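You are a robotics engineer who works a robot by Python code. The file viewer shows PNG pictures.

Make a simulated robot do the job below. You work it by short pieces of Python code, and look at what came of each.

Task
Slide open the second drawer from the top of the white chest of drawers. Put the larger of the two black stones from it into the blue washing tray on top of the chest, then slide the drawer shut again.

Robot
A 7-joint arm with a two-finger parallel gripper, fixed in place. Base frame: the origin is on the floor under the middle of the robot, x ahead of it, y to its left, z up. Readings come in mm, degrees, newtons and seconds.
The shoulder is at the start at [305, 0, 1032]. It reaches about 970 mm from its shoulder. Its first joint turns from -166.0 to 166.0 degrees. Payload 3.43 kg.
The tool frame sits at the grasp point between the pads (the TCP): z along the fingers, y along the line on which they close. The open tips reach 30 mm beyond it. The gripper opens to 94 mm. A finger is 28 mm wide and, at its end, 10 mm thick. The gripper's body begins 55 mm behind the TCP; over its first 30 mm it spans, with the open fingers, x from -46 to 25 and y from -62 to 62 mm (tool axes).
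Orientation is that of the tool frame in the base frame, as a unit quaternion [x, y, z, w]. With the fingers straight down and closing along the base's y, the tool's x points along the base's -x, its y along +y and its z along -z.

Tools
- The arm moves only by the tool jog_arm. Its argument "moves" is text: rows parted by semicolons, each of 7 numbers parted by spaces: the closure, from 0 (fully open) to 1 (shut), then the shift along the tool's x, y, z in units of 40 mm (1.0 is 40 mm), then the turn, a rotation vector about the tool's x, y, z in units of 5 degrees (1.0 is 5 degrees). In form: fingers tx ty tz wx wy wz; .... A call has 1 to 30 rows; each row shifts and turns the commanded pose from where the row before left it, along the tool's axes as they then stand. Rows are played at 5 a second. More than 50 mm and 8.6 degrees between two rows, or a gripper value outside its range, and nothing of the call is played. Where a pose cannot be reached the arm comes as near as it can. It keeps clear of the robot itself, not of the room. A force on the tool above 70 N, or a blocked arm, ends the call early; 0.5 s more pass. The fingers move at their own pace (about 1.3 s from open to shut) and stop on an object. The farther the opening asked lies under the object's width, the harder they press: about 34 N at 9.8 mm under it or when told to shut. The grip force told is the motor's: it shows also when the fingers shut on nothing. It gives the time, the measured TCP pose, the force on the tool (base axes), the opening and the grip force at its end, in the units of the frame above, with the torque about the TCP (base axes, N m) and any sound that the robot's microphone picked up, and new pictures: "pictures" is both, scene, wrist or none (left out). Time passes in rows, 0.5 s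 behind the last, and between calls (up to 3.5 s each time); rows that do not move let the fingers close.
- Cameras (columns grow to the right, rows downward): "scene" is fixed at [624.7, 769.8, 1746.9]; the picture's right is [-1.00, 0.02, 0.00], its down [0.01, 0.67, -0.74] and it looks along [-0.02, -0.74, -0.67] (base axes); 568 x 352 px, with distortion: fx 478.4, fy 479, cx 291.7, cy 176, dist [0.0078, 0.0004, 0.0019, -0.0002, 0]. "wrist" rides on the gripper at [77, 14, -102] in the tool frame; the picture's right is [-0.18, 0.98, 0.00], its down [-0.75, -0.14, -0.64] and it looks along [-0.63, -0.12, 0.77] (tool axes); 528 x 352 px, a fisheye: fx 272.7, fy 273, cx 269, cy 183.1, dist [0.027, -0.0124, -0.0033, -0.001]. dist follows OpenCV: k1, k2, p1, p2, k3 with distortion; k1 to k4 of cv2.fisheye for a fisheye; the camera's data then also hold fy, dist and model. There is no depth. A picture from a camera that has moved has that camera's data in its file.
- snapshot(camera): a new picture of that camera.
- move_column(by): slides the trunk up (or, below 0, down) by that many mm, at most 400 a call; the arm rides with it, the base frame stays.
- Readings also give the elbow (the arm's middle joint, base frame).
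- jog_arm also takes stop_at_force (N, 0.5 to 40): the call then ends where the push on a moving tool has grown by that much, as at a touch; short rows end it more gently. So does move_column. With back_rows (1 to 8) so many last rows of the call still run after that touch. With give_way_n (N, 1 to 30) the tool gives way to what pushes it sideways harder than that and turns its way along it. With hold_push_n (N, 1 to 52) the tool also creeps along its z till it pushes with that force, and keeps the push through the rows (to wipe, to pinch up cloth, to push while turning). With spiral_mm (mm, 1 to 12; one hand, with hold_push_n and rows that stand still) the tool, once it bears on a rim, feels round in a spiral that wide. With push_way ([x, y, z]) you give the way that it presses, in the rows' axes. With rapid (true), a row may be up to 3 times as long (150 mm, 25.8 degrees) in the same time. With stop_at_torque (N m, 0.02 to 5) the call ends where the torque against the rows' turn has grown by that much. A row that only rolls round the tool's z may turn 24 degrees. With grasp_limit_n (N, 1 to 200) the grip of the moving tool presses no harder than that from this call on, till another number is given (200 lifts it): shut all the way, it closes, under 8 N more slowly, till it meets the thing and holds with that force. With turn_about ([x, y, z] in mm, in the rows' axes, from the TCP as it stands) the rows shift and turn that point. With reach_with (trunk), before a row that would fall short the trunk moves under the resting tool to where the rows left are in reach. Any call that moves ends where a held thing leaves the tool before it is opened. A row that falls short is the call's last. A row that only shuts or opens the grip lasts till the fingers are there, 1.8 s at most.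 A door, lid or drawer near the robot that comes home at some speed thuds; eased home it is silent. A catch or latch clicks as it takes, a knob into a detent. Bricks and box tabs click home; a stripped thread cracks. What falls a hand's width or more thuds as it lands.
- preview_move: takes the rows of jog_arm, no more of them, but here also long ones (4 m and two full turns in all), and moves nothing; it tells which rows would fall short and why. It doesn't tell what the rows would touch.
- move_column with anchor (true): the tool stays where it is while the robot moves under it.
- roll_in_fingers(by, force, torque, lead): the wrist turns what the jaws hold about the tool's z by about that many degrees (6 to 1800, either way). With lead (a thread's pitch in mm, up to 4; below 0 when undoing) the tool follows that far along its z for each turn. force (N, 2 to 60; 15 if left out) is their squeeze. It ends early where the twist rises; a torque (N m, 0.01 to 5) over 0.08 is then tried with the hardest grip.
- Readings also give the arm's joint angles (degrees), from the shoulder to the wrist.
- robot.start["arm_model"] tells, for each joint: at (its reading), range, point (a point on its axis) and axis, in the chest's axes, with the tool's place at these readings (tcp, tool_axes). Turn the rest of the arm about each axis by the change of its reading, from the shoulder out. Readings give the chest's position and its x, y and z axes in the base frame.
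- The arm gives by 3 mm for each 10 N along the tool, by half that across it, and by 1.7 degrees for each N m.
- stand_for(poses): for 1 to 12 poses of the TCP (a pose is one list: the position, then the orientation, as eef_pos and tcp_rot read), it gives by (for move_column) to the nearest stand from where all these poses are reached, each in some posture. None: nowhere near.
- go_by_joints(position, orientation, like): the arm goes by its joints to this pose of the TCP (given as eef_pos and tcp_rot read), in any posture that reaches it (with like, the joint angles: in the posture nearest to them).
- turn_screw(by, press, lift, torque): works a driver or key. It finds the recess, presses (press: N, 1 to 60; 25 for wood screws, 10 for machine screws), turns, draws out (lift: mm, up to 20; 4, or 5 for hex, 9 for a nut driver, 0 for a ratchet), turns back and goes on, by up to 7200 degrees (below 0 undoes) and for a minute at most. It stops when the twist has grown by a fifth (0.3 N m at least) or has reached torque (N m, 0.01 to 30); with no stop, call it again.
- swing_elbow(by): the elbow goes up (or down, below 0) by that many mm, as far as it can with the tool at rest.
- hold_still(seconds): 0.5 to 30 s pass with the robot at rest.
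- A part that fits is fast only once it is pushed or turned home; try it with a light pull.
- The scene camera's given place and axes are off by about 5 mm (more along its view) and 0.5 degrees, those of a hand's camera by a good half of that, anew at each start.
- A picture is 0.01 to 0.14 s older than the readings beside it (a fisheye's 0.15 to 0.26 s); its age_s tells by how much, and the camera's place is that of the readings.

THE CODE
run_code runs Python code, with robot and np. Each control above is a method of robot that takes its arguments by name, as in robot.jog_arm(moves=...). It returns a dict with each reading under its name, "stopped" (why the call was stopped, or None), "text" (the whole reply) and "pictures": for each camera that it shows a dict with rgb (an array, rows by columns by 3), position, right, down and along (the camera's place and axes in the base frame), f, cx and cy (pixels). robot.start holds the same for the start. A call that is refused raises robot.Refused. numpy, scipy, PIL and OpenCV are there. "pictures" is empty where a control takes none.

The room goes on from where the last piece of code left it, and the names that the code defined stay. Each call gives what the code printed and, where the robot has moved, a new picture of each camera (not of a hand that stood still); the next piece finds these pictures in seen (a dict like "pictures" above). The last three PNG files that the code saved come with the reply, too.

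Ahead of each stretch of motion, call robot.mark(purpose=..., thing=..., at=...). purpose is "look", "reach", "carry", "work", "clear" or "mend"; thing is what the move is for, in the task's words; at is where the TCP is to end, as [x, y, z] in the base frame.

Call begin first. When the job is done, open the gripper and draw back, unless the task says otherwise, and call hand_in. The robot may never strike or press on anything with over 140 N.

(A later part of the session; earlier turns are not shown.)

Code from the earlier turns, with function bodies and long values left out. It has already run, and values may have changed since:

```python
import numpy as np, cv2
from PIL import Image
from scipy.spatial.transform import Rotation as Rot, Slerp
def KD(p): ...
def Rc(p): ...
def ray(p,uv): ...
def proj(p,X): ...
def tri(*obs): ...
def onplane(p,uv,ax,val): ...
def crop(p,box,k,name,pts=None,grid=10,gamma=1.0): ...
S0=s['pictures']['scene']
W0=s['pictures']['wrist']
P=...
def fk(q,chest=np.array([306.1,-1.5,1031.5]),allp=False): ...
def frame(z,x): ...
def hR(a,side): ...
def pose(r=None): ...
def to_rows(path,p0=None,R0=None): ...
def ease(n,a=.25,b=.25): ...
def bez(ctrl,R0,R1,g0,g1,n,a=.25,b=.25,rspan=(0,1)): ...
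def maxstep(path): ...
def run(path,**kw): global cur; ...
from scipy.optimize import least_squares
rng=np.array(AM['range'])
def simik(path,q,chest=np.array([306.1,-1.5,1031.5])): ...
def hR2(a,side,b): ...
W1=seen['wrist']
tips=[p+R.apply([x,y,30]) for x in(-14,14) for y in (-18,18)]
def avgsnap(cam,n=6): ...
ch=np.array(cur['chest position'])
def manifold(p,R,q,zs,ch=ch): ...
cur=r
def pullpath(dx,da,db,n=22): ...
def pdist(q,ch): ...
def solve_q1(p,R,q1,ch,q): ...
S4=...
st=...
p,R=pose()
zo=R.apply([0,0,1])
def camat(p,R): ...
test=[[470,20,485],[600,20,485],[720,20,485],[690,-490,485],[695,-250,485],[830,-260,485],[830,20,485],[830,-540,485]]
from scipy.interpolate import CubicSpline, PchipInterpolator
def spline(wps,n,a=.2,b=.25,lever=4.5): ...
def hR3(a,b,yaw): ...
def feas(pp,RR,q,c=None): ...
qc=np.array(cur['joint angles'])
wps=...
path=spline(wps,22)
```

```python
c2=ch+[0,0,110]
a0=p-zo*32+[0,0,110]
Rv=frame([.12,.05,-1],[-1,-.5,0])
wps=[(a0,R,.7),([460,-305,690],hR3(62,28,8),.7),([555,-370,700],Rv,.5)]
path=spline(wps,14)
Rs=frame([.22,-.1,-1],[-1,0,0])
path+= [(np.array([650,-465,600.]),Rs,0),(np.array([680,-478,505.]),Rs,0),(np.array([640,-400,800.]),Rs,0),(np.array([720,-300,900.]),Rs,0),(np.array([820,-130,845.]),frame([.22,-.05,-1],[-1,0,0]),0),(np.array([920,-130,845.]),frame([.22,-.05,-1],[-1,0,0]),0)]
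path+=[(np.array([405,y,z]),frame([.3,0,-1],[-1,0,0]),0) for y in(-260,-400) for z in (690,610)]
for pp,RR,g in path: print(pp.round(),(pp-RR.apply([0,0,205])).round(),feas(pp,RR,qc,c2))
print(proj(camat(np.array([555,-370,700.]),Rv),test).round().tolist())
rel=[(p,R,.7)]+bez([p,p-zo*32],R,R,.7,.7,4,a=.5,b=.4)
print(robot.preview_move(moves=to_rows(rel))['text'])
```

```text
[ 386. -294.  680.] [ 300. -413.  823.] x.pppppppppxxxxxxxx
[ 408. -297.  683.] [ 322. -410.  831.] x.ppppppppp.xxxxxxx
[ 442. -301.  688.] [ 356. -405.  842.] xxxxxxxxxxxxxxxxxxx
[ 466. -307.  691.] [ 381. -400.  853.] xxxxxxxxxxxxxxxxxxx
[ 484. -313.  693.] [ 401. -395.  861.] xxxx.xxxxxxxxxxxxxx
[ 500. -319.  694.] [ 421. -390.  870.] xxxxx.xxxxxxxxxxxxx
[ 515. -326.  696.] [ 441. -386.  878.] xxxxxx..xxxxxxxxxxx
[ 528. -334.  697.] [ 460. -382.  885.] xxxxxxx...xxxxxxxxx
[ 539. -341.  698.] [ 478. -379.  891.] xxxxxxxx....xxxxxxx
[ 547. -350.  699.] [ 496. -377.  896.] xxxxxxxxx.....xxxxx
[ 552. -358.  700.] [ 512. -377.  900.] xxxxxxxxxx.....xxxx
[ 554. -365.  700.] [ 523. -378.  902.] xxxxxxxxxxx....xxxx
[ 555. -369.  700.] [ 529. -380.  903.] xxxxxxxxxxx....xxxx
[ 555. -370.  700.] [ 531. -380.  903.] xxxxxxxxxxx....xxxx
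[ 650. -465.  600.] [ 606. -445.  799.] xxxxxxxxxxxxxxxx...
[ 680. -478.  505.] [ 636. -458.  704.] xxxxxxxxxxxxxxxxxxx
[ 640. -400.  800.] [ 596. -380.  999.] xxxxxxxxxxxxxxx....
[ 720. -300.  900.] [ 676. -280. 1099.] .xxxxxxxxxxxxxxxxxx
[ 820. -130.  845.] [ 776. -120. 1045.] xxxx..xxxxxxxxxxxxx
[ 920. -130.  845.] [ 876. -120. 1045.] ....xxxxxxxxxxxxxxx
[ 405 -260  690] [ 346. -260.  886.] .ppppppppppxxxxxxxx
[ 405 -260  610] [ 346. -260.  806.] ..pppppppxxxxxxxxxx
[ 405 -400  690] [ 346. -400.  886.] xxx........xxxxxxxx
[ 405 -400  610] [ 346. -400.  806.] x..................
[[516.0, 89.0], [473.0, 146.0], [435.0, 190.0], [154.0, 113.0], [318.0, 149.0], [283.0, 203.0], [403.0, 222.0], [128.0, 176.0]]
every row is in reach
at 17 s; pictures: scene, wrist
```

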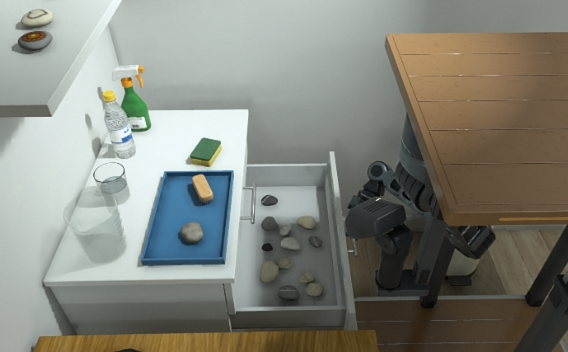

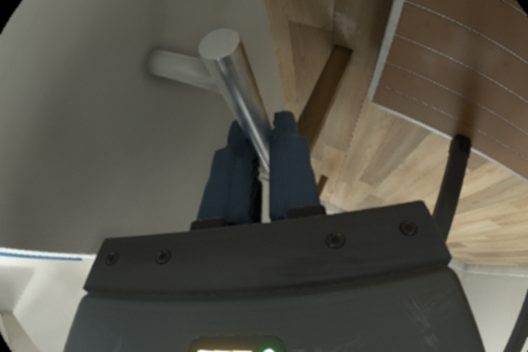

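```python
def track(path,q,c,show=2):
    q=np.clip(np.array(q,float),rng[:,0]+.01,rng[:,1]-.01)
    for i,(pp,RR,g) in enumerate(path):
        def f(x):
            X,RT=fk(x,c)
            return np.r_[X-pp,5*np.degrees((Rot.from_matrix(RT)*RR.inv()).as_rotvec()),.05*(x-q),.3*max(0,76-pdist(x,c)),.1*np.maximum(0,6-(x-rng[:,0])),.1*np.maximum(0,6-(rng[:,1]-x))]
        r=least_squares(f,q,bounds=(rng[:,0],rng[:,1]));dq=abs(r.x-q).max();q=r.x;e=np.linalg.norm(r.fun[:6])
        if i%show==0 or e>1 or i==len(path)-1: print(i,np.round(pp),q.round(),'err',round(e,1),'dq',round(dq),'elb',fk(q,c,True)[2][3].round(),round(pdist(q,c)))
    return q
wps=[(a0,R,.7),([465,-305,690],hR3(58,20,10),.7),([555,-370,700],Rv,.5)]
q=track(spline(wps,14),qc,c2)
q=track(spline([([555,-370,700],Rv,0),([655,-468,600.],Rs,0),([680,-478,505.],Rs,0)],10),q,c2,3)
Rt=frame([.25,0,-1],[-1,0,0])
q=track(spline([([680,-478,505.],Rs,0),([640,-430,750.],Rs,0),([720,-300,900.],Rs,0),([820,-130,845.],Rt,0)],16),q,c2,3)
q=track(spline([([820,-130,845.],Rt,0),([700,-220,900.],Rt,0),([405,-400,690.],Rt,0),([405,-400,610.],Rt,0),([740,-400,610.],frame([.6,0,-1],[-1,0,0]),0)],26),q,c2,3)
```

```text
0 [ 386. -294.  680.] [ 160.   37. -101.  106.   82. -105. -143.] err 0.0 dq 5 elb [  94. -115.  816.] 76
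2 [ 441. -300.  687.] [ 159.   35. -103.  112.   74.  -97. -131.] err 0.0 dq 7 elb [ 111. -113.  806.] 103
4 [ 484. -311.  692.] [ 157.   30. -102.  116.   64.  -94. -115.] err 0.0 dq 8 elb [ 139. -113.  791.] 133
6 [ 515. -325.  696.] [150.  27. -98. 117.  54. -95. -99.] err 0.0 dq 8 elb [ 170. -121.  780.] 155
8 [ 539. -340.  698.] [139.  26. -91. 117.  45. -98. -81.] err 0.0 dq 9 elb [ 199. -142.  778.] 164
10 [ 552. -357.  700.] [ 127.   28.  -84.  113.   39. -104.  -64.] err 0.0 dq 9 elb [ 223. -176.  787.] 163
12 [ 555. -369.  700.] [ 120.   30.  -79.  110.   38. -107.  -54.] err 0.0 dq 4 elb [ 237. -197.  795.] 167
13 [ 555. -370.  700.] [ 119.   30.  -79.  110.   38. -108.  -53.] err 0.0 dq 1 elb [ 239. -200.  797.] 168
0 [ 562. -377.  697.] [ 117.   30.  -78.  108.   38. -106.  -51.] err 0.0 dq 2 elb [ 243. -203.  798.] 171
3 [ 625. -445.  647.] [103.  32. -69.  90.  33. -90. -36.] err 0.0 dq 7 elb [ 289. -229.  809.] 211
6 [ 667. -474.  568.] [ 91.  35. -65.  70.  33. -73. -34.] err 0.0 dq 7 elb [ 336. -245.  822.] 253
9 [ 680. -478.  505.] [ 83.  37. -63.  53.  37. -61. -36.] err 0.0 dq 2 elb [ 373. -248.  830.] 280
0 [ 676. -478.  514.] [ 84.  36. -64.  56.  36. -63. -36.] err 0.0 dq 3 elb [ 365. -248.  828.] 275
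3 [ 645. -463.  641.] [ 98.  34. -66.  85.  33. -86. -32.] err 0.0 dq 11 elb [ 306. -240.  817.] 226
6 [ 645. -415.  785.] [  98.   38.  -63.  107.   38. -106.  -21.] err 0.0 dq 6 elb [ 302. -262.  834.] 222
9 [ 715. -308.  899.] [  85.   53.  -65.  116.   52. -114.    8.] err 0.0 dq 10 elb [ 367. -326.  911.] 263
12 [ 788. -186.  879.] [  72.   54.  -70.  115.   53. -109.   26.] err 0.0 dq 5 elb [ 446. -305.  917.] 302
15 [ 820. -130.  845.] [  65.   51.  -72.  112.   49. -105.   29.] err 0.0 dq 1 elb [ 475. -276.  901.] 315
0 [ 816. -133.  848.] [  66.   52.  -72.  112.   49. -105.   29.] err 0.0 dq 1 elb [ 472. -278.  901.] 314
3 [ 764. -174.  882.] [  75.   53.  -71.  120.   55. -110.   28.] err 0.0 dq 4 elb [ 428. -305.  907.] 296
6 [ 656. -249.  894.] [  96.   54.  -75.  130.   62. -110.   20.] err 0.0 dq 9 elb [ 307. -332.  912.] 222
9 [ 517. -334.  834.] [ 127.   47.  -84.  131.   59. -106.   -7.] err 0.0 dq 11 elb [ 156. -259.  870.] 76
12 [ 416. -393.  734.] [ 148.   40.  -93.  120.   52. -100.  -34.] err 0.0 dq 6 elb [ 107. -167.  831.] 78
15 [ 405. -400.  610.] [ 155.   36. -103.  105.   45.  -85.  -45.] err 0.0 dq 4 elb [ 117. -132.  809.] 100
18 [ 482. -400.  610.] [144.  32. -98. 103.  43. -83. -41.] err 0.0 dq 6 elb [ 160. -151.  796.] 128
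21 [ 639. -400.  610.] [116.  31. -84.  92.  44. -73. -31.] err 0.0 dq 10 elb [ 248. -204.  798.] 175
24 [ 733. -400.  610.] [ 98.  34. -77.  82.  47. -63. -27.] err 0.0 dq 4 elb [ 310. -237.  815.] 230
25 [ 740. -400.  610.] [ 97.  35. -76.  81.  47. -62. -26.] err 0.0 dq 1 elb [ 314. -239.  816.] 235
at 17 s; pictures: none, as the robot has not moved
```

```python
robot.mark(purpose='clear',thing='handle of the second drawer',at=list(a0))
r=run(rel)
assert r['stopped'] is None and r['width']>20 and np.linalg.norm(r['ft_force'])<3
r=robot.move_column(by=110);cur=r;print(r['text'])
p,R=pose()
wps=[(p,R,.7),([465,-305,692],hR3(58,20,10),.6),([555,-370,700],Rv,.5)]
path=spline(wps,15)
t=robot.preview_move(moves=to_rows(path))['text'];print(maxstep(path),t)
if t.startswith('every') and p[2]>670 and maxstep(path)[1]<8.6:
    robot.mark(purpose='reach',thing='larger black stone',at=[682,-480,505])
    r=run(path)
```

```text
clock: 19.1
eef_pos: [376.8, -294.2, 568.7]
tcp_rot: [0.704, -0.587, -0.035, -0.398]
ft_force: [-0.4, -0.1, -0.4]
ft_torque: [0.0, 0.01, -0.01]
width: 28.6
grip_force: 0.0
joint angles: [160.9, 34.2, -98.5, 104.5, 81.0, -110.2, -144.2]
elbow: [109.4, -107.5, 695.3]
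joints allow a turn about the tool's z of: [310.0, -10.0]
trunk travel left (down, up): [-147.0, 343.0]
chest position: [306.1, -0.1, 1030.3]
chest axes: [[1.0, 0.0, -0.0009], [0.0, 1.0, 0.0004], [0.0009, -0.0004, 1.0]]
clock: 21.0
eef_pos: [378.4, -295.5, 677.1]
tcp_rot: [0.703, -0.588, -0.036, -0.398]
ft_force: [-0.2, -0.4, 0.6]
ft_torque: [0.01, -0.01, 0.0]
width: 28.6
grip_force: 0.2
joint angles: [160.9, 34.1, -98.6, 104.4, 80.9, -110.1, -144.3]
elbow: [109.6, -107.0, 808.0]
trunk travel left (down, up): [-257.0, 233.0]
chest position: [306.1, -0.2, 1141.6]
chest axes: [[1.0, 0.0, -0.0009], [0.0, 1.0, 0.0004], [0.0009, -0.0004, 1.0]]
[30.8  7.8] every row is in reach
clock: 24.3
eef_pos: [555.5, -367.0, 700.0]
tcp_rot: [-0.23, 0.971, 0.009, 0.061]
ft_force: [0.6, 0.2, -1.3]
ft_torque: [-0.03, 0.01, 0.0]
width: 46.7
grip_force: 0.0
joint angles: [120.7, 36.6, -86.1, 110.6, 43.8, -103.3, -46.4]
elbow: [213.9, -230.7, 819.2]
joints allow a turn about the tool's z of: [230.0, -150.0]
trunk travel left (down, up): [-257.0, 233.0]
chest position: [306.3, -0.3, 1141.5]
chest axes: [[1.0, 0.0001, -0.0011], [-0.0001, 1.0, 0.0006], [0.0011, -0.0006, 1.0]]
at 24 s; pictures: scene, wrist
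```

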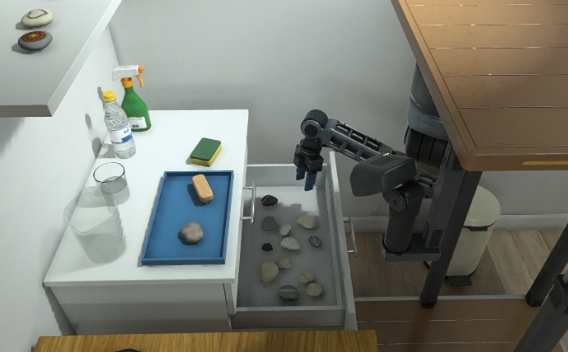

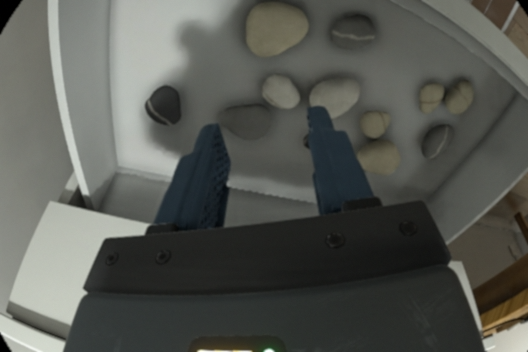

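```python
W5=avgsnap('wrist',4);S5=avgsnap('scene',4)
crop(W5,(0,0,528,280),3,'a.png',gamma=.8,grid=0)
crop(W5,(100,60,240,190),8,'b.png',gamma=.7)
crop(S5,(240,155,330,260),10,'c.png',gamma=.8)
for k,uv in st.items(): print(k,S5['rgb'][int(uv[1]):int(uv[1])+3,int(uv[0])+1:int(uv[0])+4].mean((0,1)).round())
```

```text
dark veined [37. 40. 39.]
small black [26. 28. 27.]
grey [57. 60. 57.]
grey vein small [63. 66. 63.]
grey vein big [59. 62. 59.]
white1 [101. 104.  98.]
white2 [109. 111. 103.]
beige [108. 109.  92.]
at 24 s; pictures: a.png, b.png, c.png
```

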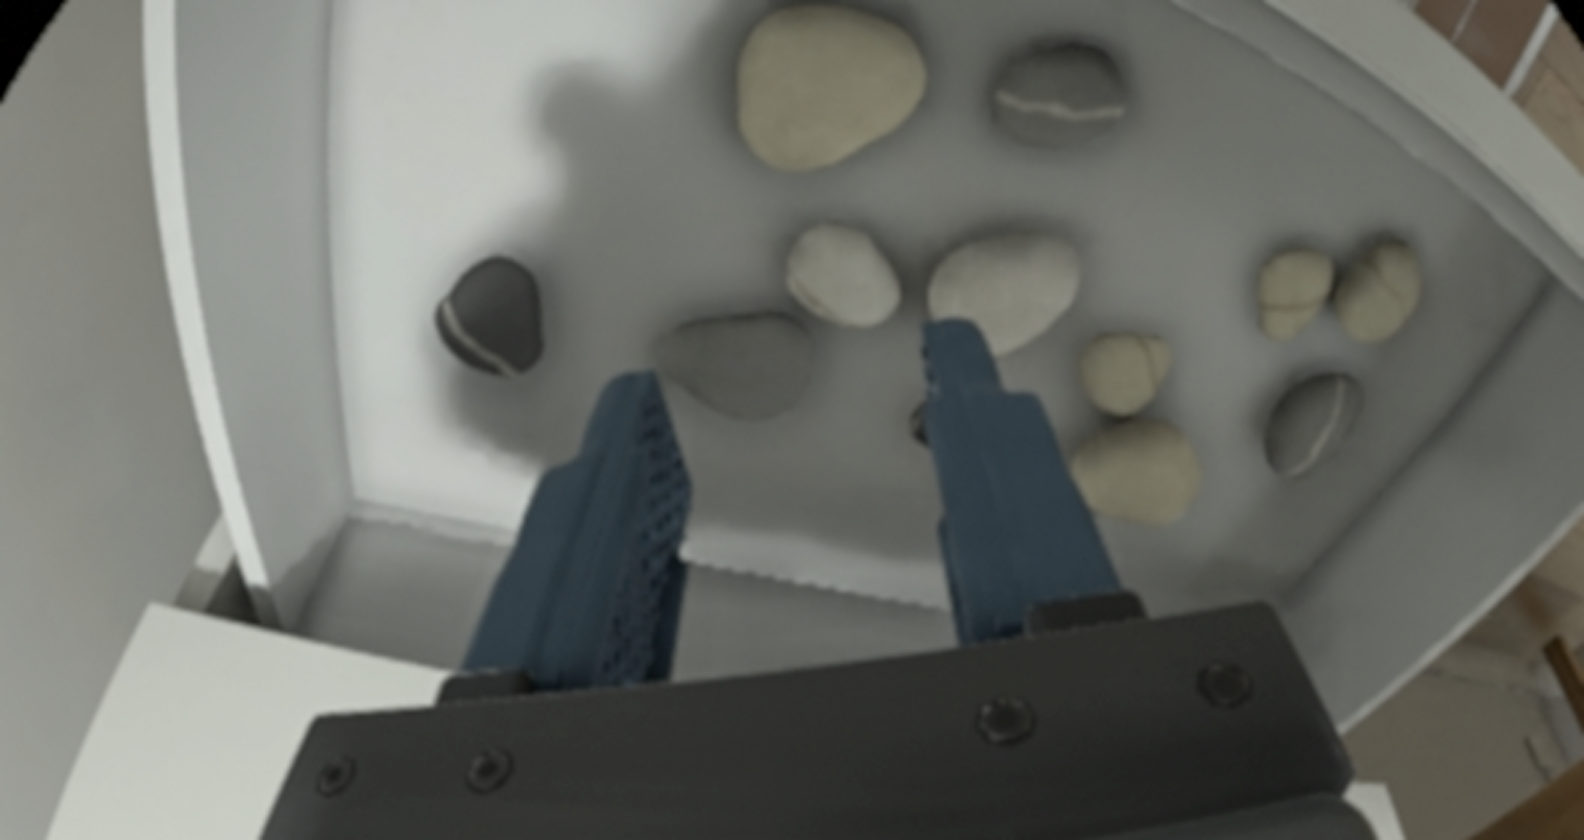

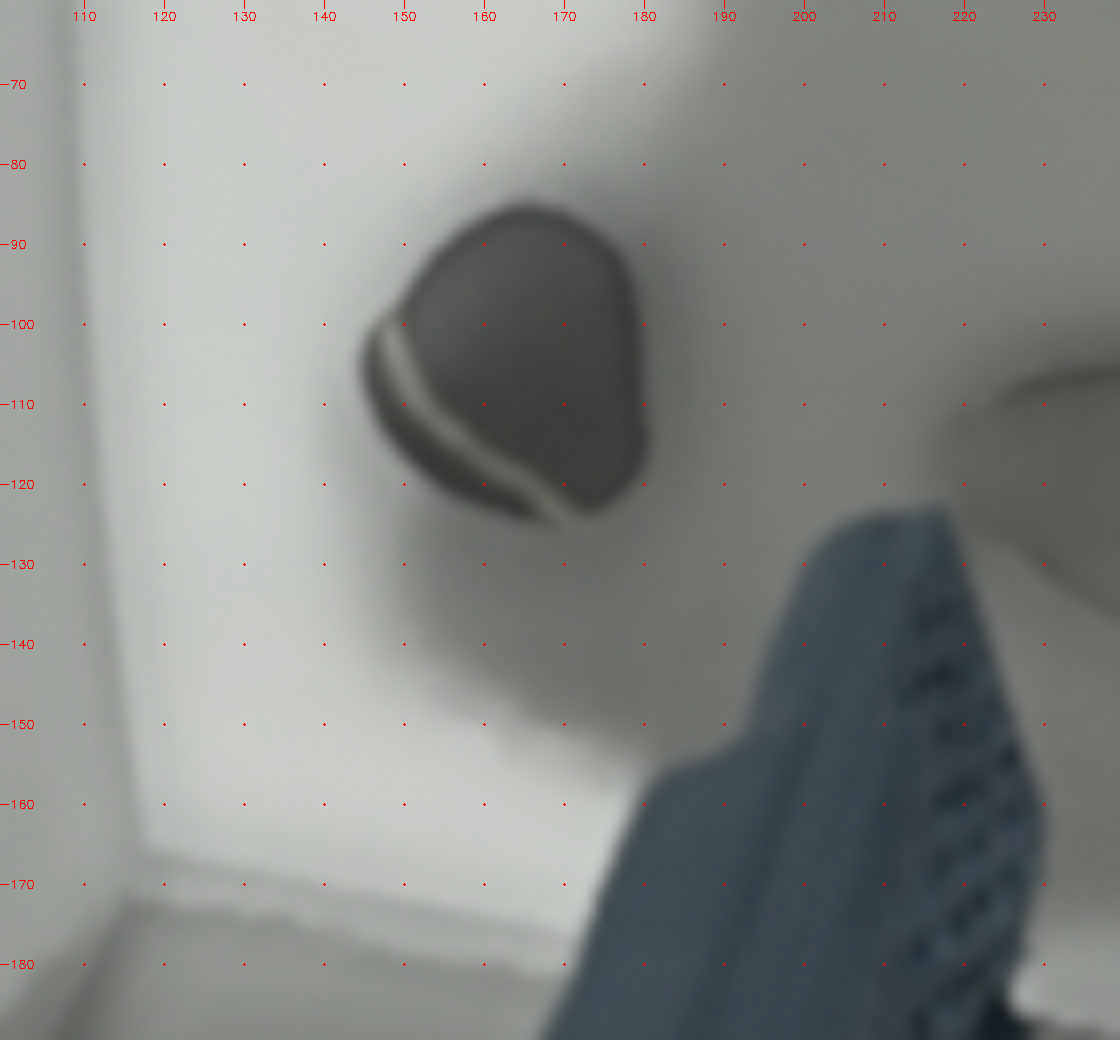

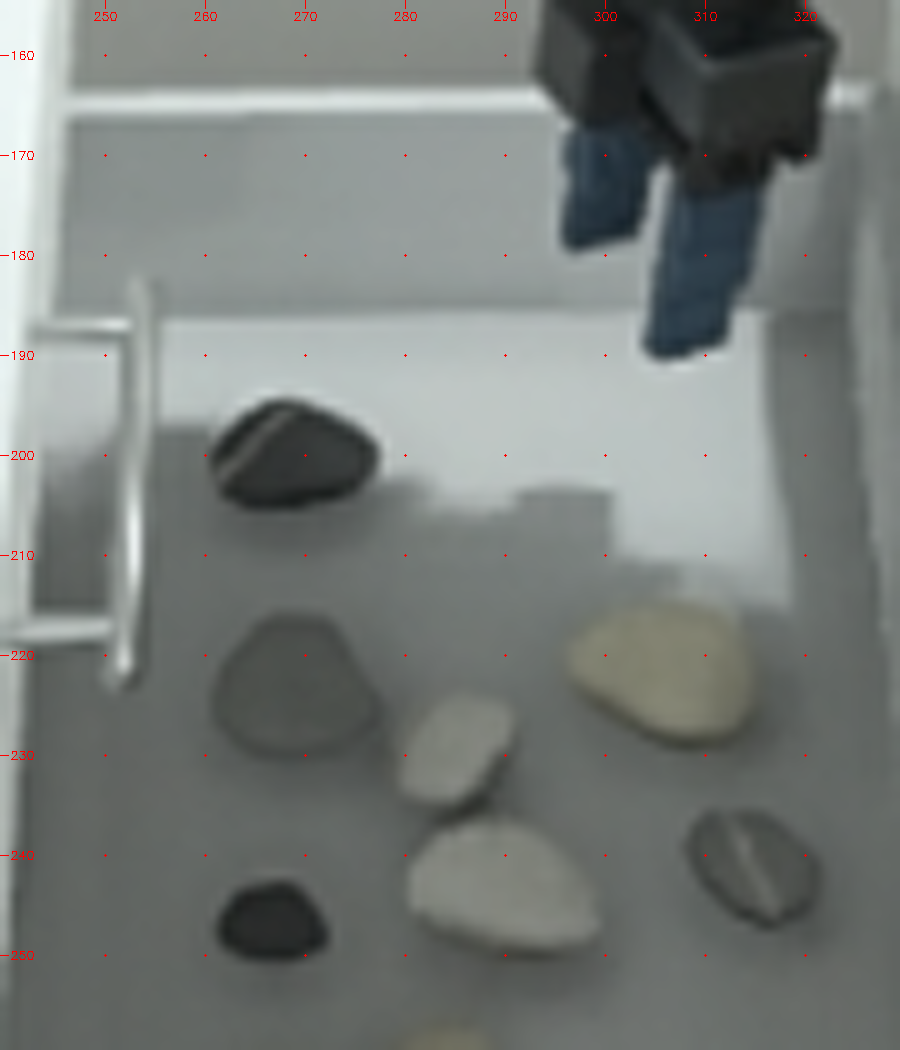

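```python
print('stone',tri((S5,(268.8,200)),(W5,(163.5,105))))
print('beige',tri((S5,(306,222)),(W5,(275,28.5))),'greyv',tri((S5,(315,241.3)),(W5,(353,31.5))),'white1',tri((S5,(285,229.6)),(W5,(280.5,91.5))))
# far wall/floor edge and top edge: lines along x seen in both cameras
def linex(o1,o2):
    (a,d),(b,e)=ray(*o1),ray(*o2)
    t=np.linalg.solve(np.c_[d[1:],-e[1:]],(b-a)[1:]);return (a+t[0]*d).round(1),(b+t[1]*e).round(1)
print('floor edge',linex((S5,(270,185.8)),(W5,(110.8,100))))
print('top edge',linex((S5,(270,164.5)),(W5,(58.5,100))))
def contour(p,box,thr):
    x0,y0,x1,y1=box;g=cv2.resize(p['rgb'][y0:y1,x0:x1].mean(2),None,fx=4,fy=4,interpolation=cv2.INTER_CUBIC)
    cs,_=cv2.findContours((g<thr).astype(np.uint8),cv2.RETR_EXTERNAL,cv2.CHAIN_APPROX_NONE)
    h=cv2.convexHull(np.vstack([c for c in cs if cv2.contourArea(c)>50]))[:,0]
    return (h+.5)/4-.5+[x0,y0]
cw=contour(W5,(140,80,186,128),62);cs_=contour(S4,(257,190,282,210),125)
img=np.full((700,700,3),255,np.uint8)
for c,pc,col in((cw,W5,(255,0,0)),(cs_,S4,(0,0,255))):
    X=np.array([onplane(pc,uv,2,484) for uv in c]);print(X.min(0),X.max(0))
    cv2.polylines(img,[np.c_[(X[:,1]+480)*7+350,(X[:,0]-682)*7+350].astype(np.int32)],True,col,2)
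Image.fromarray(img).save('a.png')
p,R=pose();print(proj(S5,[p+R.apply([x,y,30]) for x in(-14,14) for y in (-23.3,23.3,30)]))
```

```text
stone (array([ 680.1, -478.2,  483.3]), [3.5, 3.5])
beige (array([ 545.8, -361. ,  490.9]), [4.2, 4.2]) greyv (array([ 519.8, -276. ,  488.6]), [3.2, 3.2]) white1 (array([ 621.4, -330.6,  487.2]), [2.9, 2.9])
floor edge (array([ 678.6, -553.1,  488.2]), array([ 678.9, -553.1,  488.2]))
top edge (array([ 676. , -570.1,  580.9]), array([ 623.6, -570.1,  580.9]))
[ 645.2 -501.5  484. ] [ 709.9 -448.7  484. ]
[ 650.6 -511.1  484. ] [ 712.7 -452.4  484. ]
[[297.11773628 181.086004  ]
 [303.97062947 189.92215244]
 [304.97800752 191.22116344]
 [304.48057375 179.16076163]
 [311.42365585 187.89198865]
 [312.44412733 189.17536085]]
at 24 s; pictures: a.png
```

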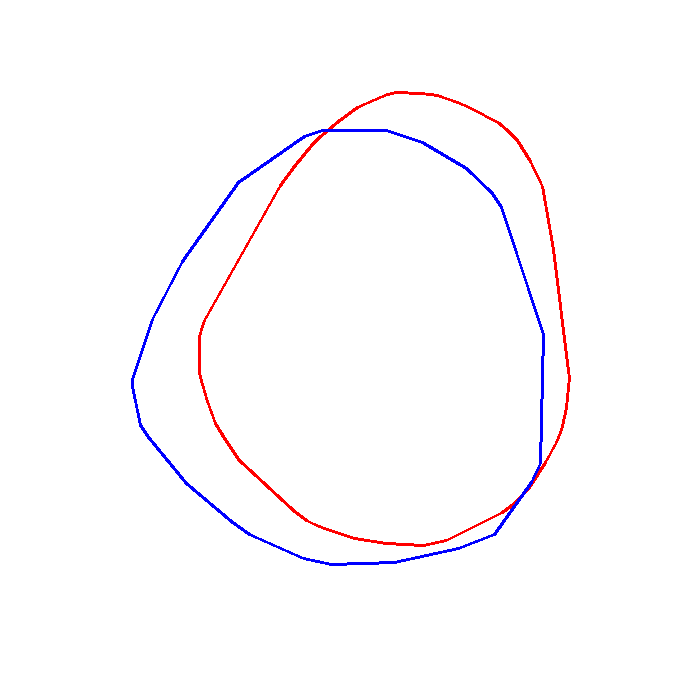

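```python
Rs=frame([.09,0,-1],[-1,0,0]);zs=Rs.apply([0,0,1])
Gs=np.array([682,-476,508.]);pre=Gs-zs*55
p,R=pose()
path=bez([p,[650,-465,660],pre-zs*50,pre],R,Rs,.5,.18,11,a=.25,b=.4,rspan=(0,.85))
t=robot.preview_move(moves=to_rows(path+[(Gs-[0,0,8],Rs,.18)]))['text'];print(maxstep(path),t)
if t.startswith('every'):
    r=run(path)
    W6=avgsnap('wrist',4);S6=avgsnap('scene',4)
    crop(W6,(150,20,390,220),5,'a.png',gamma=.7)
    crop(S6,(235,130,315,220),10,'b.png',gamma=.8)
```

```text
[30.9  4.2] every row is in reach
clock: 26.8
eef_pos: [677.6, -475.8, 563.4]
tcp_rot: [-0.004, 0.999, 0.002, 0.046]
ft_force: [0.4, -0.5, 0.9]
ft_torque: [0.01, 0.01, 0.01]
width: 76.6
grip_force: 0.1
joint angles: [84.0, 42.6, -67.8, 59.0, 42.3, -76.2, -31.4]
elbow: [370.1, -275.7, 853.8]
joints allow a turn about the tool's z of: [220.0, -150.0]
trunk travel left (down, up): [-257.0, 233.0]
chest position: [306.6, -0.6, 1141.9]
chest axes: [[1.0, 0.0, -0.0013], [0.0, 1.0, 0.0008], [0.0013, -0.0008, 1.0]]
at 27 s; pictures: scene, wrist, a.png, b.png
```

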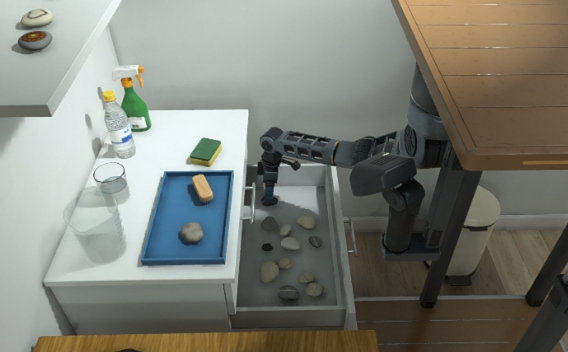

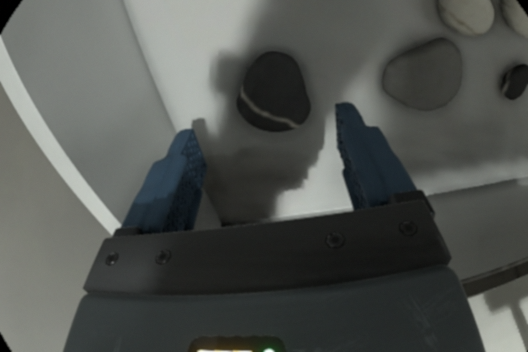

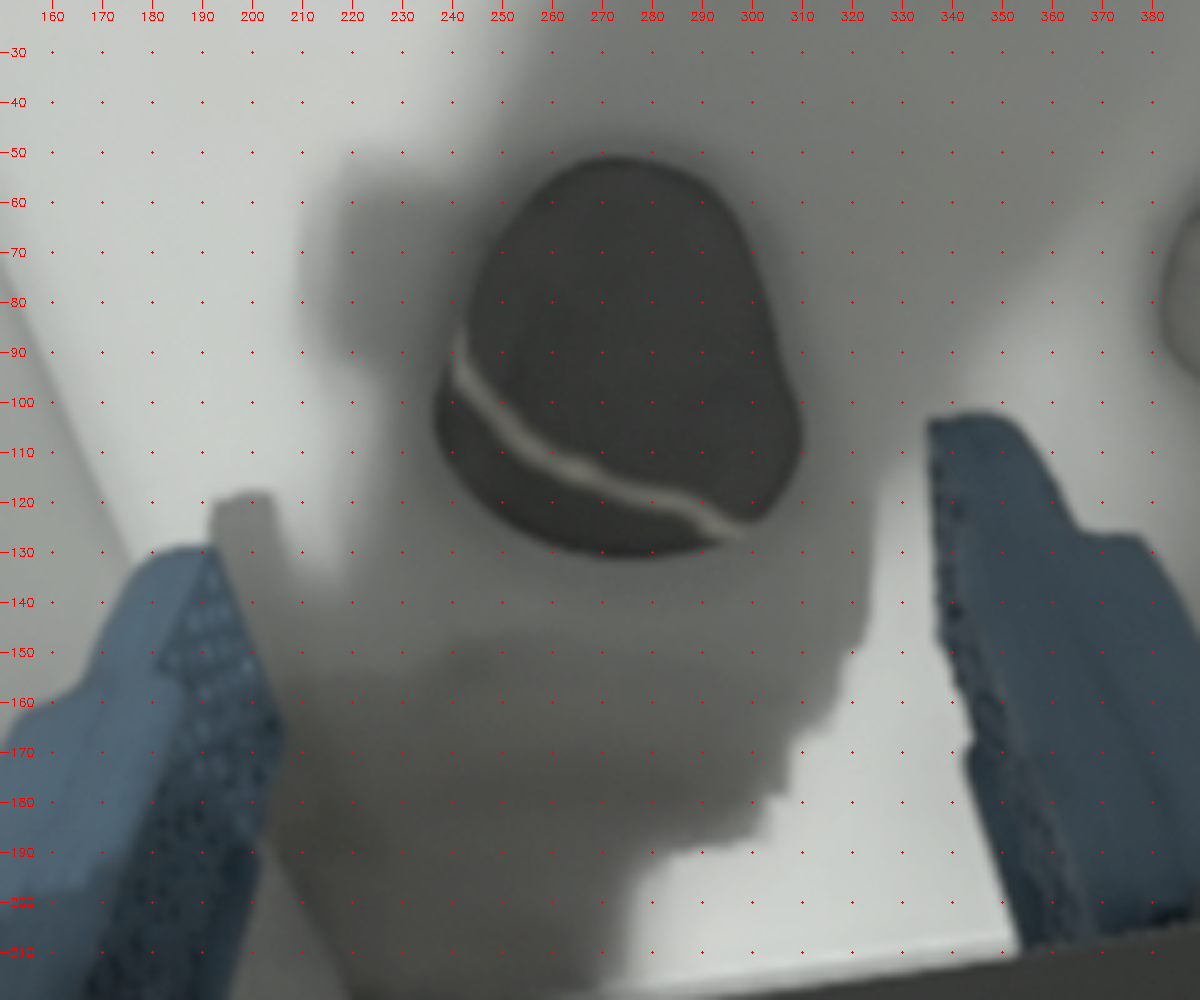

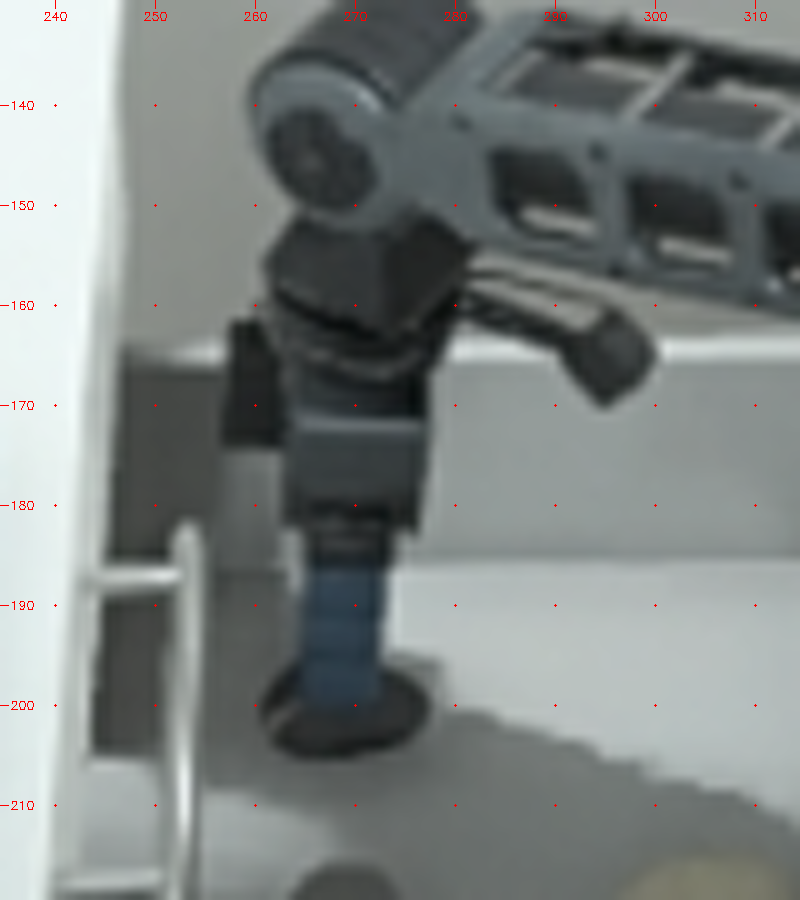

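```python
p,R=pose()
c6=contour(W6,(230,44,316,136),42)
def cen(c):
    m=cv2.moments(c.astype(np.float32));return (m['m10']/m['m00'],m['m01']/m['m00'])
print(cen(c6),cen(cw),cen(cs_))
obs=[[(S0,a),(W0,b)] for k,(a,b) in P.items() if not k.startswith('h2') and k!='tray far front']
for k,uv in {'h2 near end':(282.3,175.5),'h2 far post':(246.3,28.5),'h2 near post':(280,160.5),'h2 far postbase':(208,22),'h2 near postbase':(251,144)}.items():
    obs.append([(S0,P[k][0]),(W0,P[k][1]),(W1,uv)])
obs+=[[(S5,(306,222)),(W5,(275,28.5))],[(S5,(315,241.3)),(W5,(353,31.5))],[(S5,(285,229.6)),(W5,(280.5,91.5))],[(S5,(268.8,223.3)),(W5,(246,120.5)),(W6,(425.5,74.5))],[(S4,cen(cs_)),(W5,cen(cw)),(W6,cen(c6))]]
known=[(W6,p+R.apply([14,-38.3,30]),(192,128.5)),(W6,p+R.apply([14,38.3,30]),(335,103.3)),(W6,p+R.apply([-14,-38.3,30]),(206.5,164)),(S6,p+R.apply([0,45,30]),(268.6,200)),
 (W1,tips[2],(227,121)),(W1,tips[3],(297,108.5)),(S0,np.array([613.8,-330.6+54,1093.6]),(286.5,88))]
def adj(pc,x):
    d=x[:6] if pc['model']!='fisheye' else x[6:12];M=Rc(pc);o=dict(pc)
    o['position']=np.array(pc['position'])+M@d[:3];M=M@Rot.from_rotvec(np.radians(d[3:])).as_matrix()
    o['right'],o['down'],o['along']=M.T;return o
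def tri0(ob):
    A=np.zeros((3,3));b=np.zeros(3)
    for o,d in [ray(*z) for z in ob]:
        M=np.eye(3)-np.outer(d,d);A+=M;b+=M@o
    return np.linalg.solve(A,b)
def res(x):
    r=[x[:12]/np.array([5,5,8,.5,.5,.5,3,3,4,.3,.3,.3])]
    for ob,X in zip(obs,x[12:].reshape(-1,3)):
        for pc,uv in ob: r.append((proj(adj(pc,x),X)[0]-uv)/(.8 if pc['model']=='fisheye' else .5))
    for pc,X,uv in known: r.append((proj(adj(pc,x),X)[0]-uv)/(1.5 if pc['model']=='fisheye' else .7))
    return np.concatenate(r)
sol=least_squares(res,np.r_[np.zeros(12),np.ravel([tri0(o) for o in obs])],loss='soft_l1');xb=sol.x
print(xb[:12].round(2),np.std(sol.fun));print(xb[12:].reshape(-1,3).round(1)[-16:])
zc=xb[-1]
X=np.array([onplane(adj(W6,xb),uv,2,zc) for uv in c6]);print(X.min(0),X.max(0),X[X[:,1].argmin()],X[X[:,1].argmax()])
print('floor edge',linex((adj(S5,xb),(270,185.8)),(adj(W5,xb),(110.8,100))),linex((adj(S5,xb),(270,185.8)),(adj(W6,xb),(165,109))))
```

```text
(273.3633655060725, 93.40025051793883) (165.18895528466703, 106.05008590100084) (268.67319104819103, 200.35730373230373)
[-1.77 -1.1   3.37 -0.09  0.18 -0.01  0.61  1.05  4.85 -0.1   0.03  0.08] 0.6274142640899282
[[ 746.3   88.1  798.2]
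 [ 742.2 -601.1  805. ]
 [ 769.4   45.2  819.3]
 [ 967.3 -269.4  820.9]
 [ 967.    46.4  822.5]
 [ 859.   -39.6  817.8]
 [ 716.9 -177.1  539.3]
 [ 718.6 -323.6  537.2]
 [ 718.5 -196.2  536.1]
 [ 755.6 -322.4  536.6]
 [ 755.4 -195.1  536.3]
 [ 545.1 -358.3  493.6]
 [ 520.3 -274.5  489.9]
 [ 620.3 -328.4  490.1]
 [ 674.9 -359.3  488.5]
 [ 676.7 -469.3  489.2]]
[ 646.7 -496.1  489.2] [ 708.3 -445.9  489.2] [ 681.7 -496.1  489.2] [ 689.1 -445.9  489.2]
floor edge (array([ 674.3, -548.5,  490.2]), array([ 680.1, -548.5,  490.2])) (array([ 674.2, -544.1,  494.4]), array([ 669. , -544.1,  494.4]))
at 27 s; pictures: none, as the robot has not moved
```

```python
p6,R6=pose()
G1=np.array([679.5,-471.5,523.])
robot.mark(purpose='reach',thing='larger black stone',at=[680.5,-471.5,512])
r=run(bez([p6,[679,-471.5,545],G1],R6,Rs,.18,.24,5,a=.3,b=.5))
W7=avgsnap('wrist',4);S7=avgsnap('scene',4)
crop(W7,(150,20,390,220),5,'a.png',gamma=.7)
crop(S7,(235,140,315,230),10,'b.png',gamma=.8)
```

```text
clock: 28.3
eef_pos: [678.1, -472.3, 523.5]
tcp_rot: [0.001, 0.999, 0.001, 0.046]
ft_force: [0.6, 0.6, 0.4]
ft_torque: [-0.02, 0.02, 0.0]
width: 73.9
grip_force: 0.1
joint angles: [79.9, 42.0, -66.4, 50.5, 42.6, -70.1, -33.5]
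elbow: [389.4, -268.7, 854.3]
joints allow a turn about the tool's z of: [220.0, -150.0]
trunk travel left (down, up): [-257.0, 233.0]
chest position: [306.6, -0.5, 1141.9]
chest axes: [[1.0, 0.0, -0.0013], [0.0, 1.0, 0.0007], [0.0013, -0.0007, 1.0]]
at 28 s; pictures: scene, wrist, a.png, b.png
```

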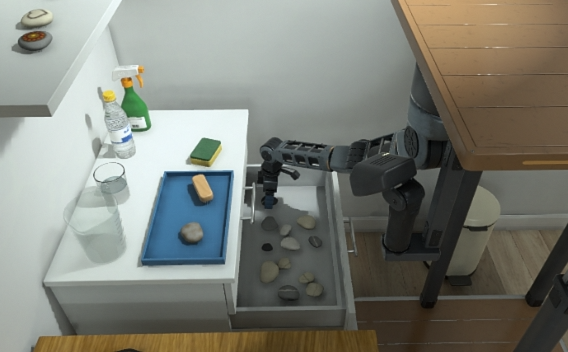

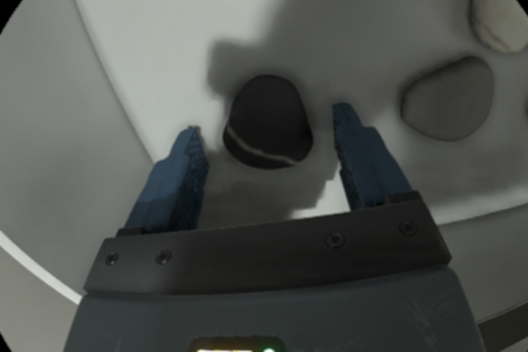

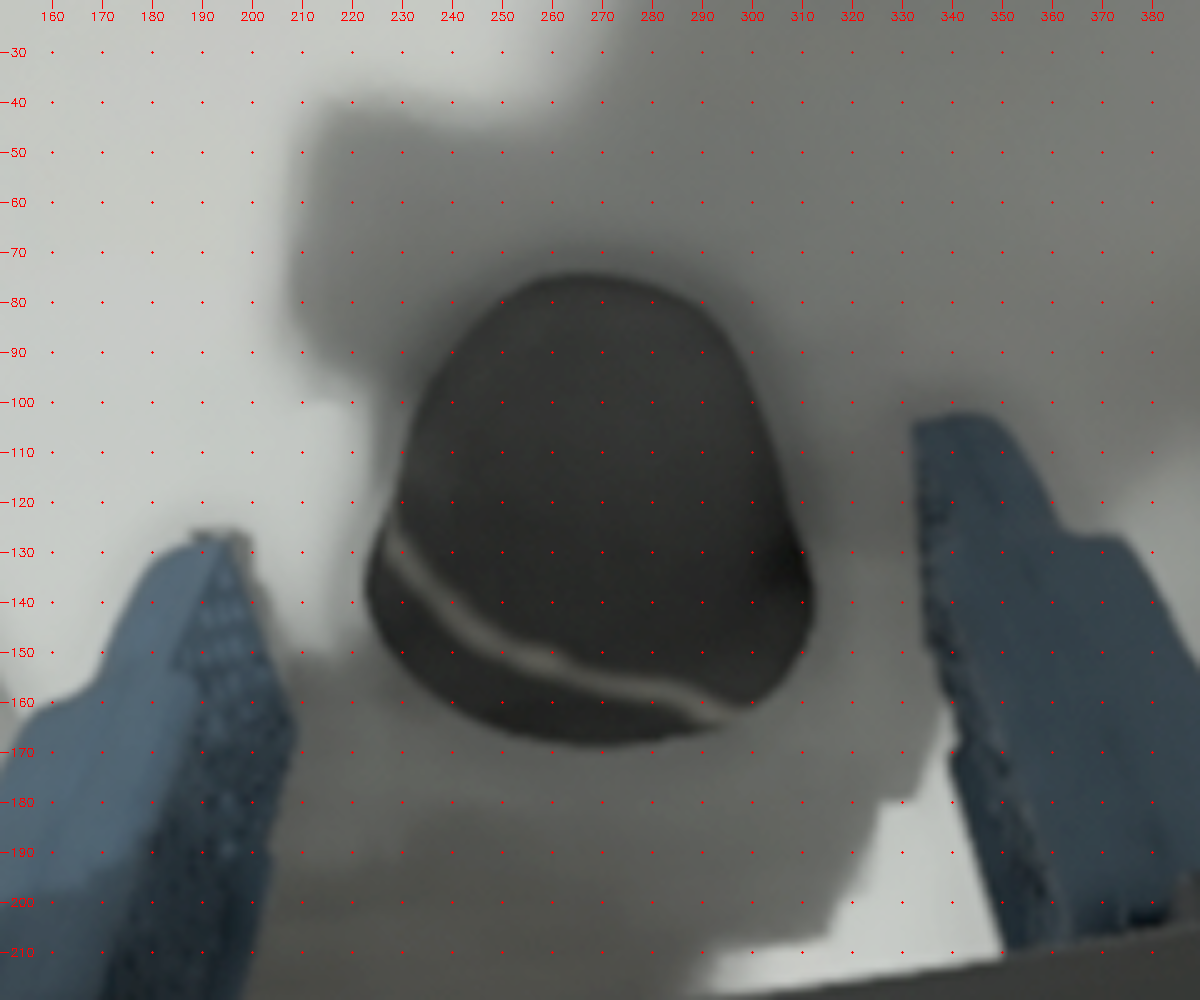

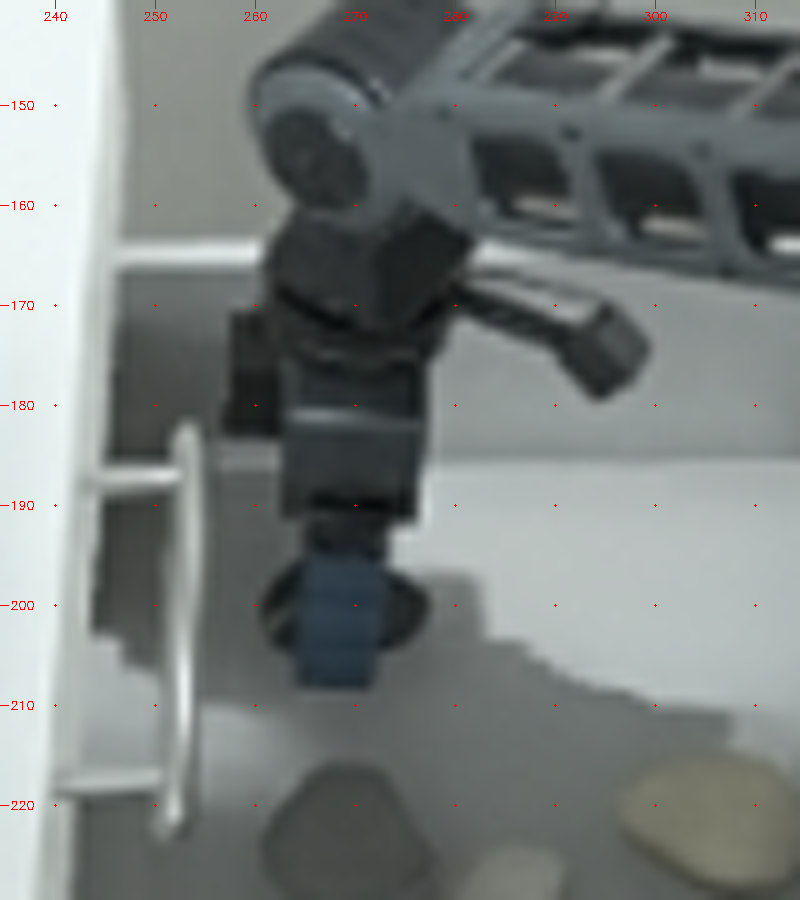

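```python
c7=contour(W7,(215,68,318,174),40)
for z in (484,488,492,496,500):
    A=np.array([onplane(adj(W6,xb),uv,2,z) for uv in c6]);B=np.array([onplane(adj(W7,xb),uv,2,z) for uv in c7])
    print(z,A.min(0)[:2],A.max(0)[:2],B.min(0)[:2],B.max(0)[:2],B[B[:,1].argmin()],B[B[:,1].argmax()])
print('vein',tri((adj(W6,xb),(265,113.3)),(adj(W7,xb),(258,152.5))))
print('grey',tri((adj(W6,xb),(382,81)),(adj(W7,xb),(400,104))))
```

```text
484 [ 648.3 -497.2] [ 711.9 -445.4] [ 648.8 -501. ] [ 715.1 -447.3] [ 691.2 -501.   484. ] [ 693.4 -447.3  484. ]
488 [ 647.  -496.3] [ 709.1 -445.7] [ 647.1 -499.7] [ 711.5 -447.6] [ 688.3 -499.7  488. ] [ 690.5 -447.6  488. ]
492 [ 645.8 -495.5] [ 706.4 -446.1] [ 645.5 -498.4] [ 707.9 -447.9] [ 685.4 -498.4  492. ] [ 687.5 -447.9  492. ]
496 [ 644.5 -494.6] [ 703.6 -446.5] [ 643.9 -497.1] [ 704.2 -448.3] [ 682.5 -497.1  496. ] [ 684.5 -448.3  496. ]
500 [ 643.2 -493.8] [ 700.9 -446.8] [ 642.3 -495.8] [ 700.6 -448.6] [ 679.6 -495.8  500. ] [ 681.6 -448.6  500. ]
vein (array([ 676.2, -476. ,  513.7]), [0.9, 0.9])
grey (array([ 686.8, -386.3,  470.3]), [0.0, 0.0])
at 28 s; pictures: none, as the robot has not moved
```

```python
p,R=pose();G2=p+[.5,-.3,-6.5]
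r=run([((p+G2)/2,R,.27),(G2,R,.31),(G2,R,1.)])
W8=avgsnap('wrist',2);crop(W8,(150,20,390,220),4,'a.png',gamma=.7)
```

```text
clock: 30.0
eef_pos: [681.9, -472.8, 516.6]
tcp_rot: [0.004, 0.999, -0.001, 0.044]
ft_force: [-0.4, 0.0, 0.5]
ft_torque: [-0.01, -0.02, -0.02]
width: 49.4
grip_force: 34.3
joint angles: [78.4, 42.2, -65.9, 48.2, 42.7, -68.9, -33.5]
elbow: [397.2, -270.7, 856.1]
joints allow a turn about the tool's z of: [220.0, -140.0]
trunk travel left (down, up): [-257.0, 233.0]
chest position: [306.6, -0.6, 1141.9]
chest axes: [[1.0, 0.0, -0.0013], [0.0, 1.0, 0.0007], [0.0013, -0.0007, 1.0]]
at 30 s; pictures: scene, wrist, a.png
```

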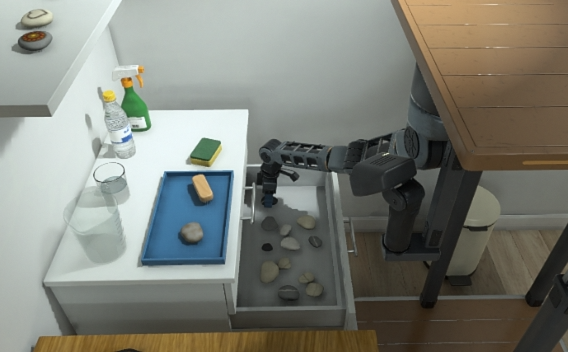

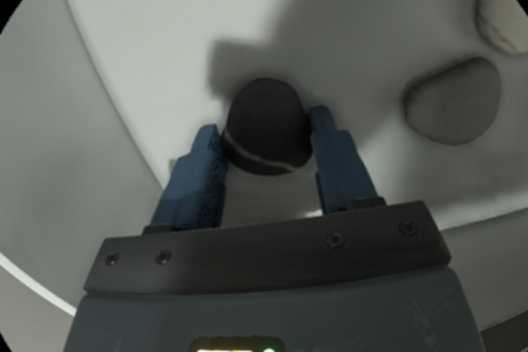

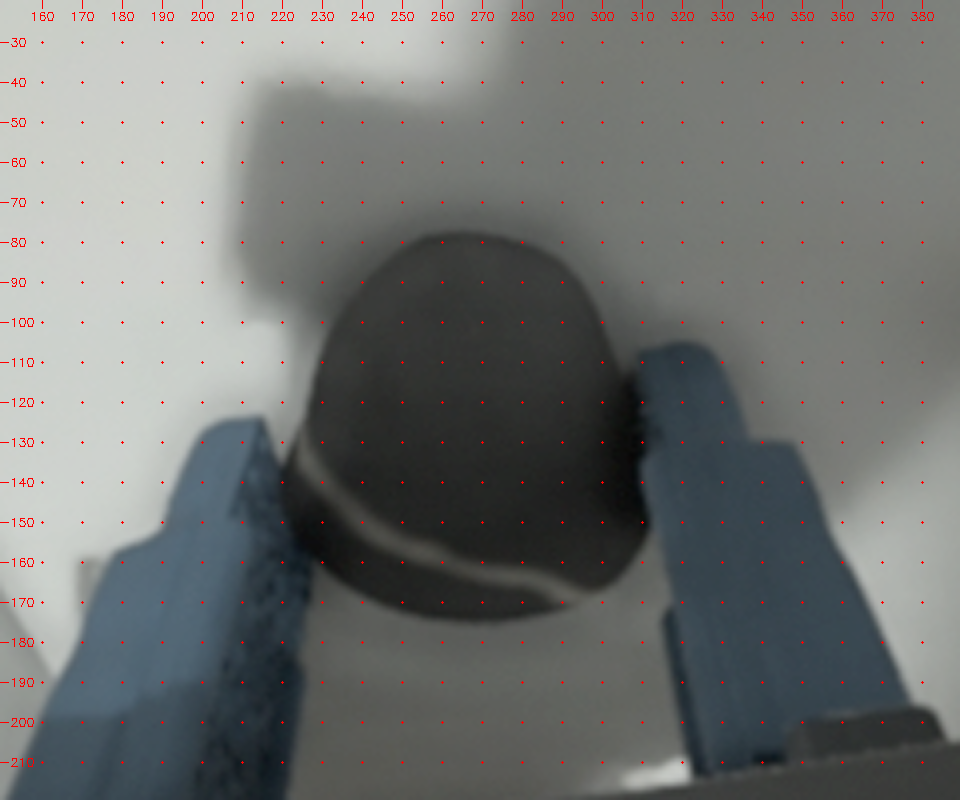

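```python
def ortho(pc,z,xr,yr,k=3):
    xs=np.arange(xr[0],xr[1],1/k);ys=np.arange(yr[0],yr[1],1/k);Y,X=np.meshgrid(ys,xs)
    uv=proj(pc,np.c_[X.ravel(),Y.ravel(),np.full(X.size,z)]).reshape(*X.shape,2).astype(np.float32)
    im=cv2.remap(pc['rgb'],uv[...,0],uv[...,1],cv2.INTER_CUBIC)
    for x in range(xr[0],xr[1],50):
        cv2.putText(im,str(x),(0,(x-xr[0])*k+4),0,.4,(255,0,0),1)
        for y in range(yr[0],yr[1],50):
            cv2.circle(im,((y-yr[0])*k,(x-xr[0])*k),2,(255,0,0),-1);cv2.putText(im,str(y),((y-yr[0])*k-12,14),0,.4,(255,0,0),1)
    return im
Image.fromarray(ortho(adj(S7,xb),815,(750,1100),(-400,100),2)).save('a.png')
Image.fromarray(ortho(adj(W0,xb),815,(750,1100),(-400,100),2)).save('b.png')
crop(S7,(130,160,245,275),8,'c.png')
print(tri((adj(S0,xb),(197.5,175)),(adj(W0,xb),(343.5,173))))
for uv in [(197.5,175),(206,199),(192,177),(201,200)]: print(onplane(adj(S0,xb),uv,2,832))
for z in (1150,1250,1350): print('wall shelf',onplane(S0,(47,105),2,z),onplane(S0,(113,0),2,z))
```

```text
(array([ 863.7, -234.4,  834.1]), [2.6, 2.6])
[ 866.7 -239.1  832. ]
[ 832.3 -143.   832. ]
[ 881.1 -231.1  832. ]
[ 845.3 -139.6  832. ]
wall shelf [1144.4 -127.  1150. ] [1144.8 -700.7 1150. ]
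wall shelf [1057.3   23.2 1250. ] [1057.7 -454.4 1250. ]
wall shelf [ 970.3  173.5 1350. ] [ 970.5 -208.  1350. ]
at 30 s; pictures: a.png, b.png, c.png
```

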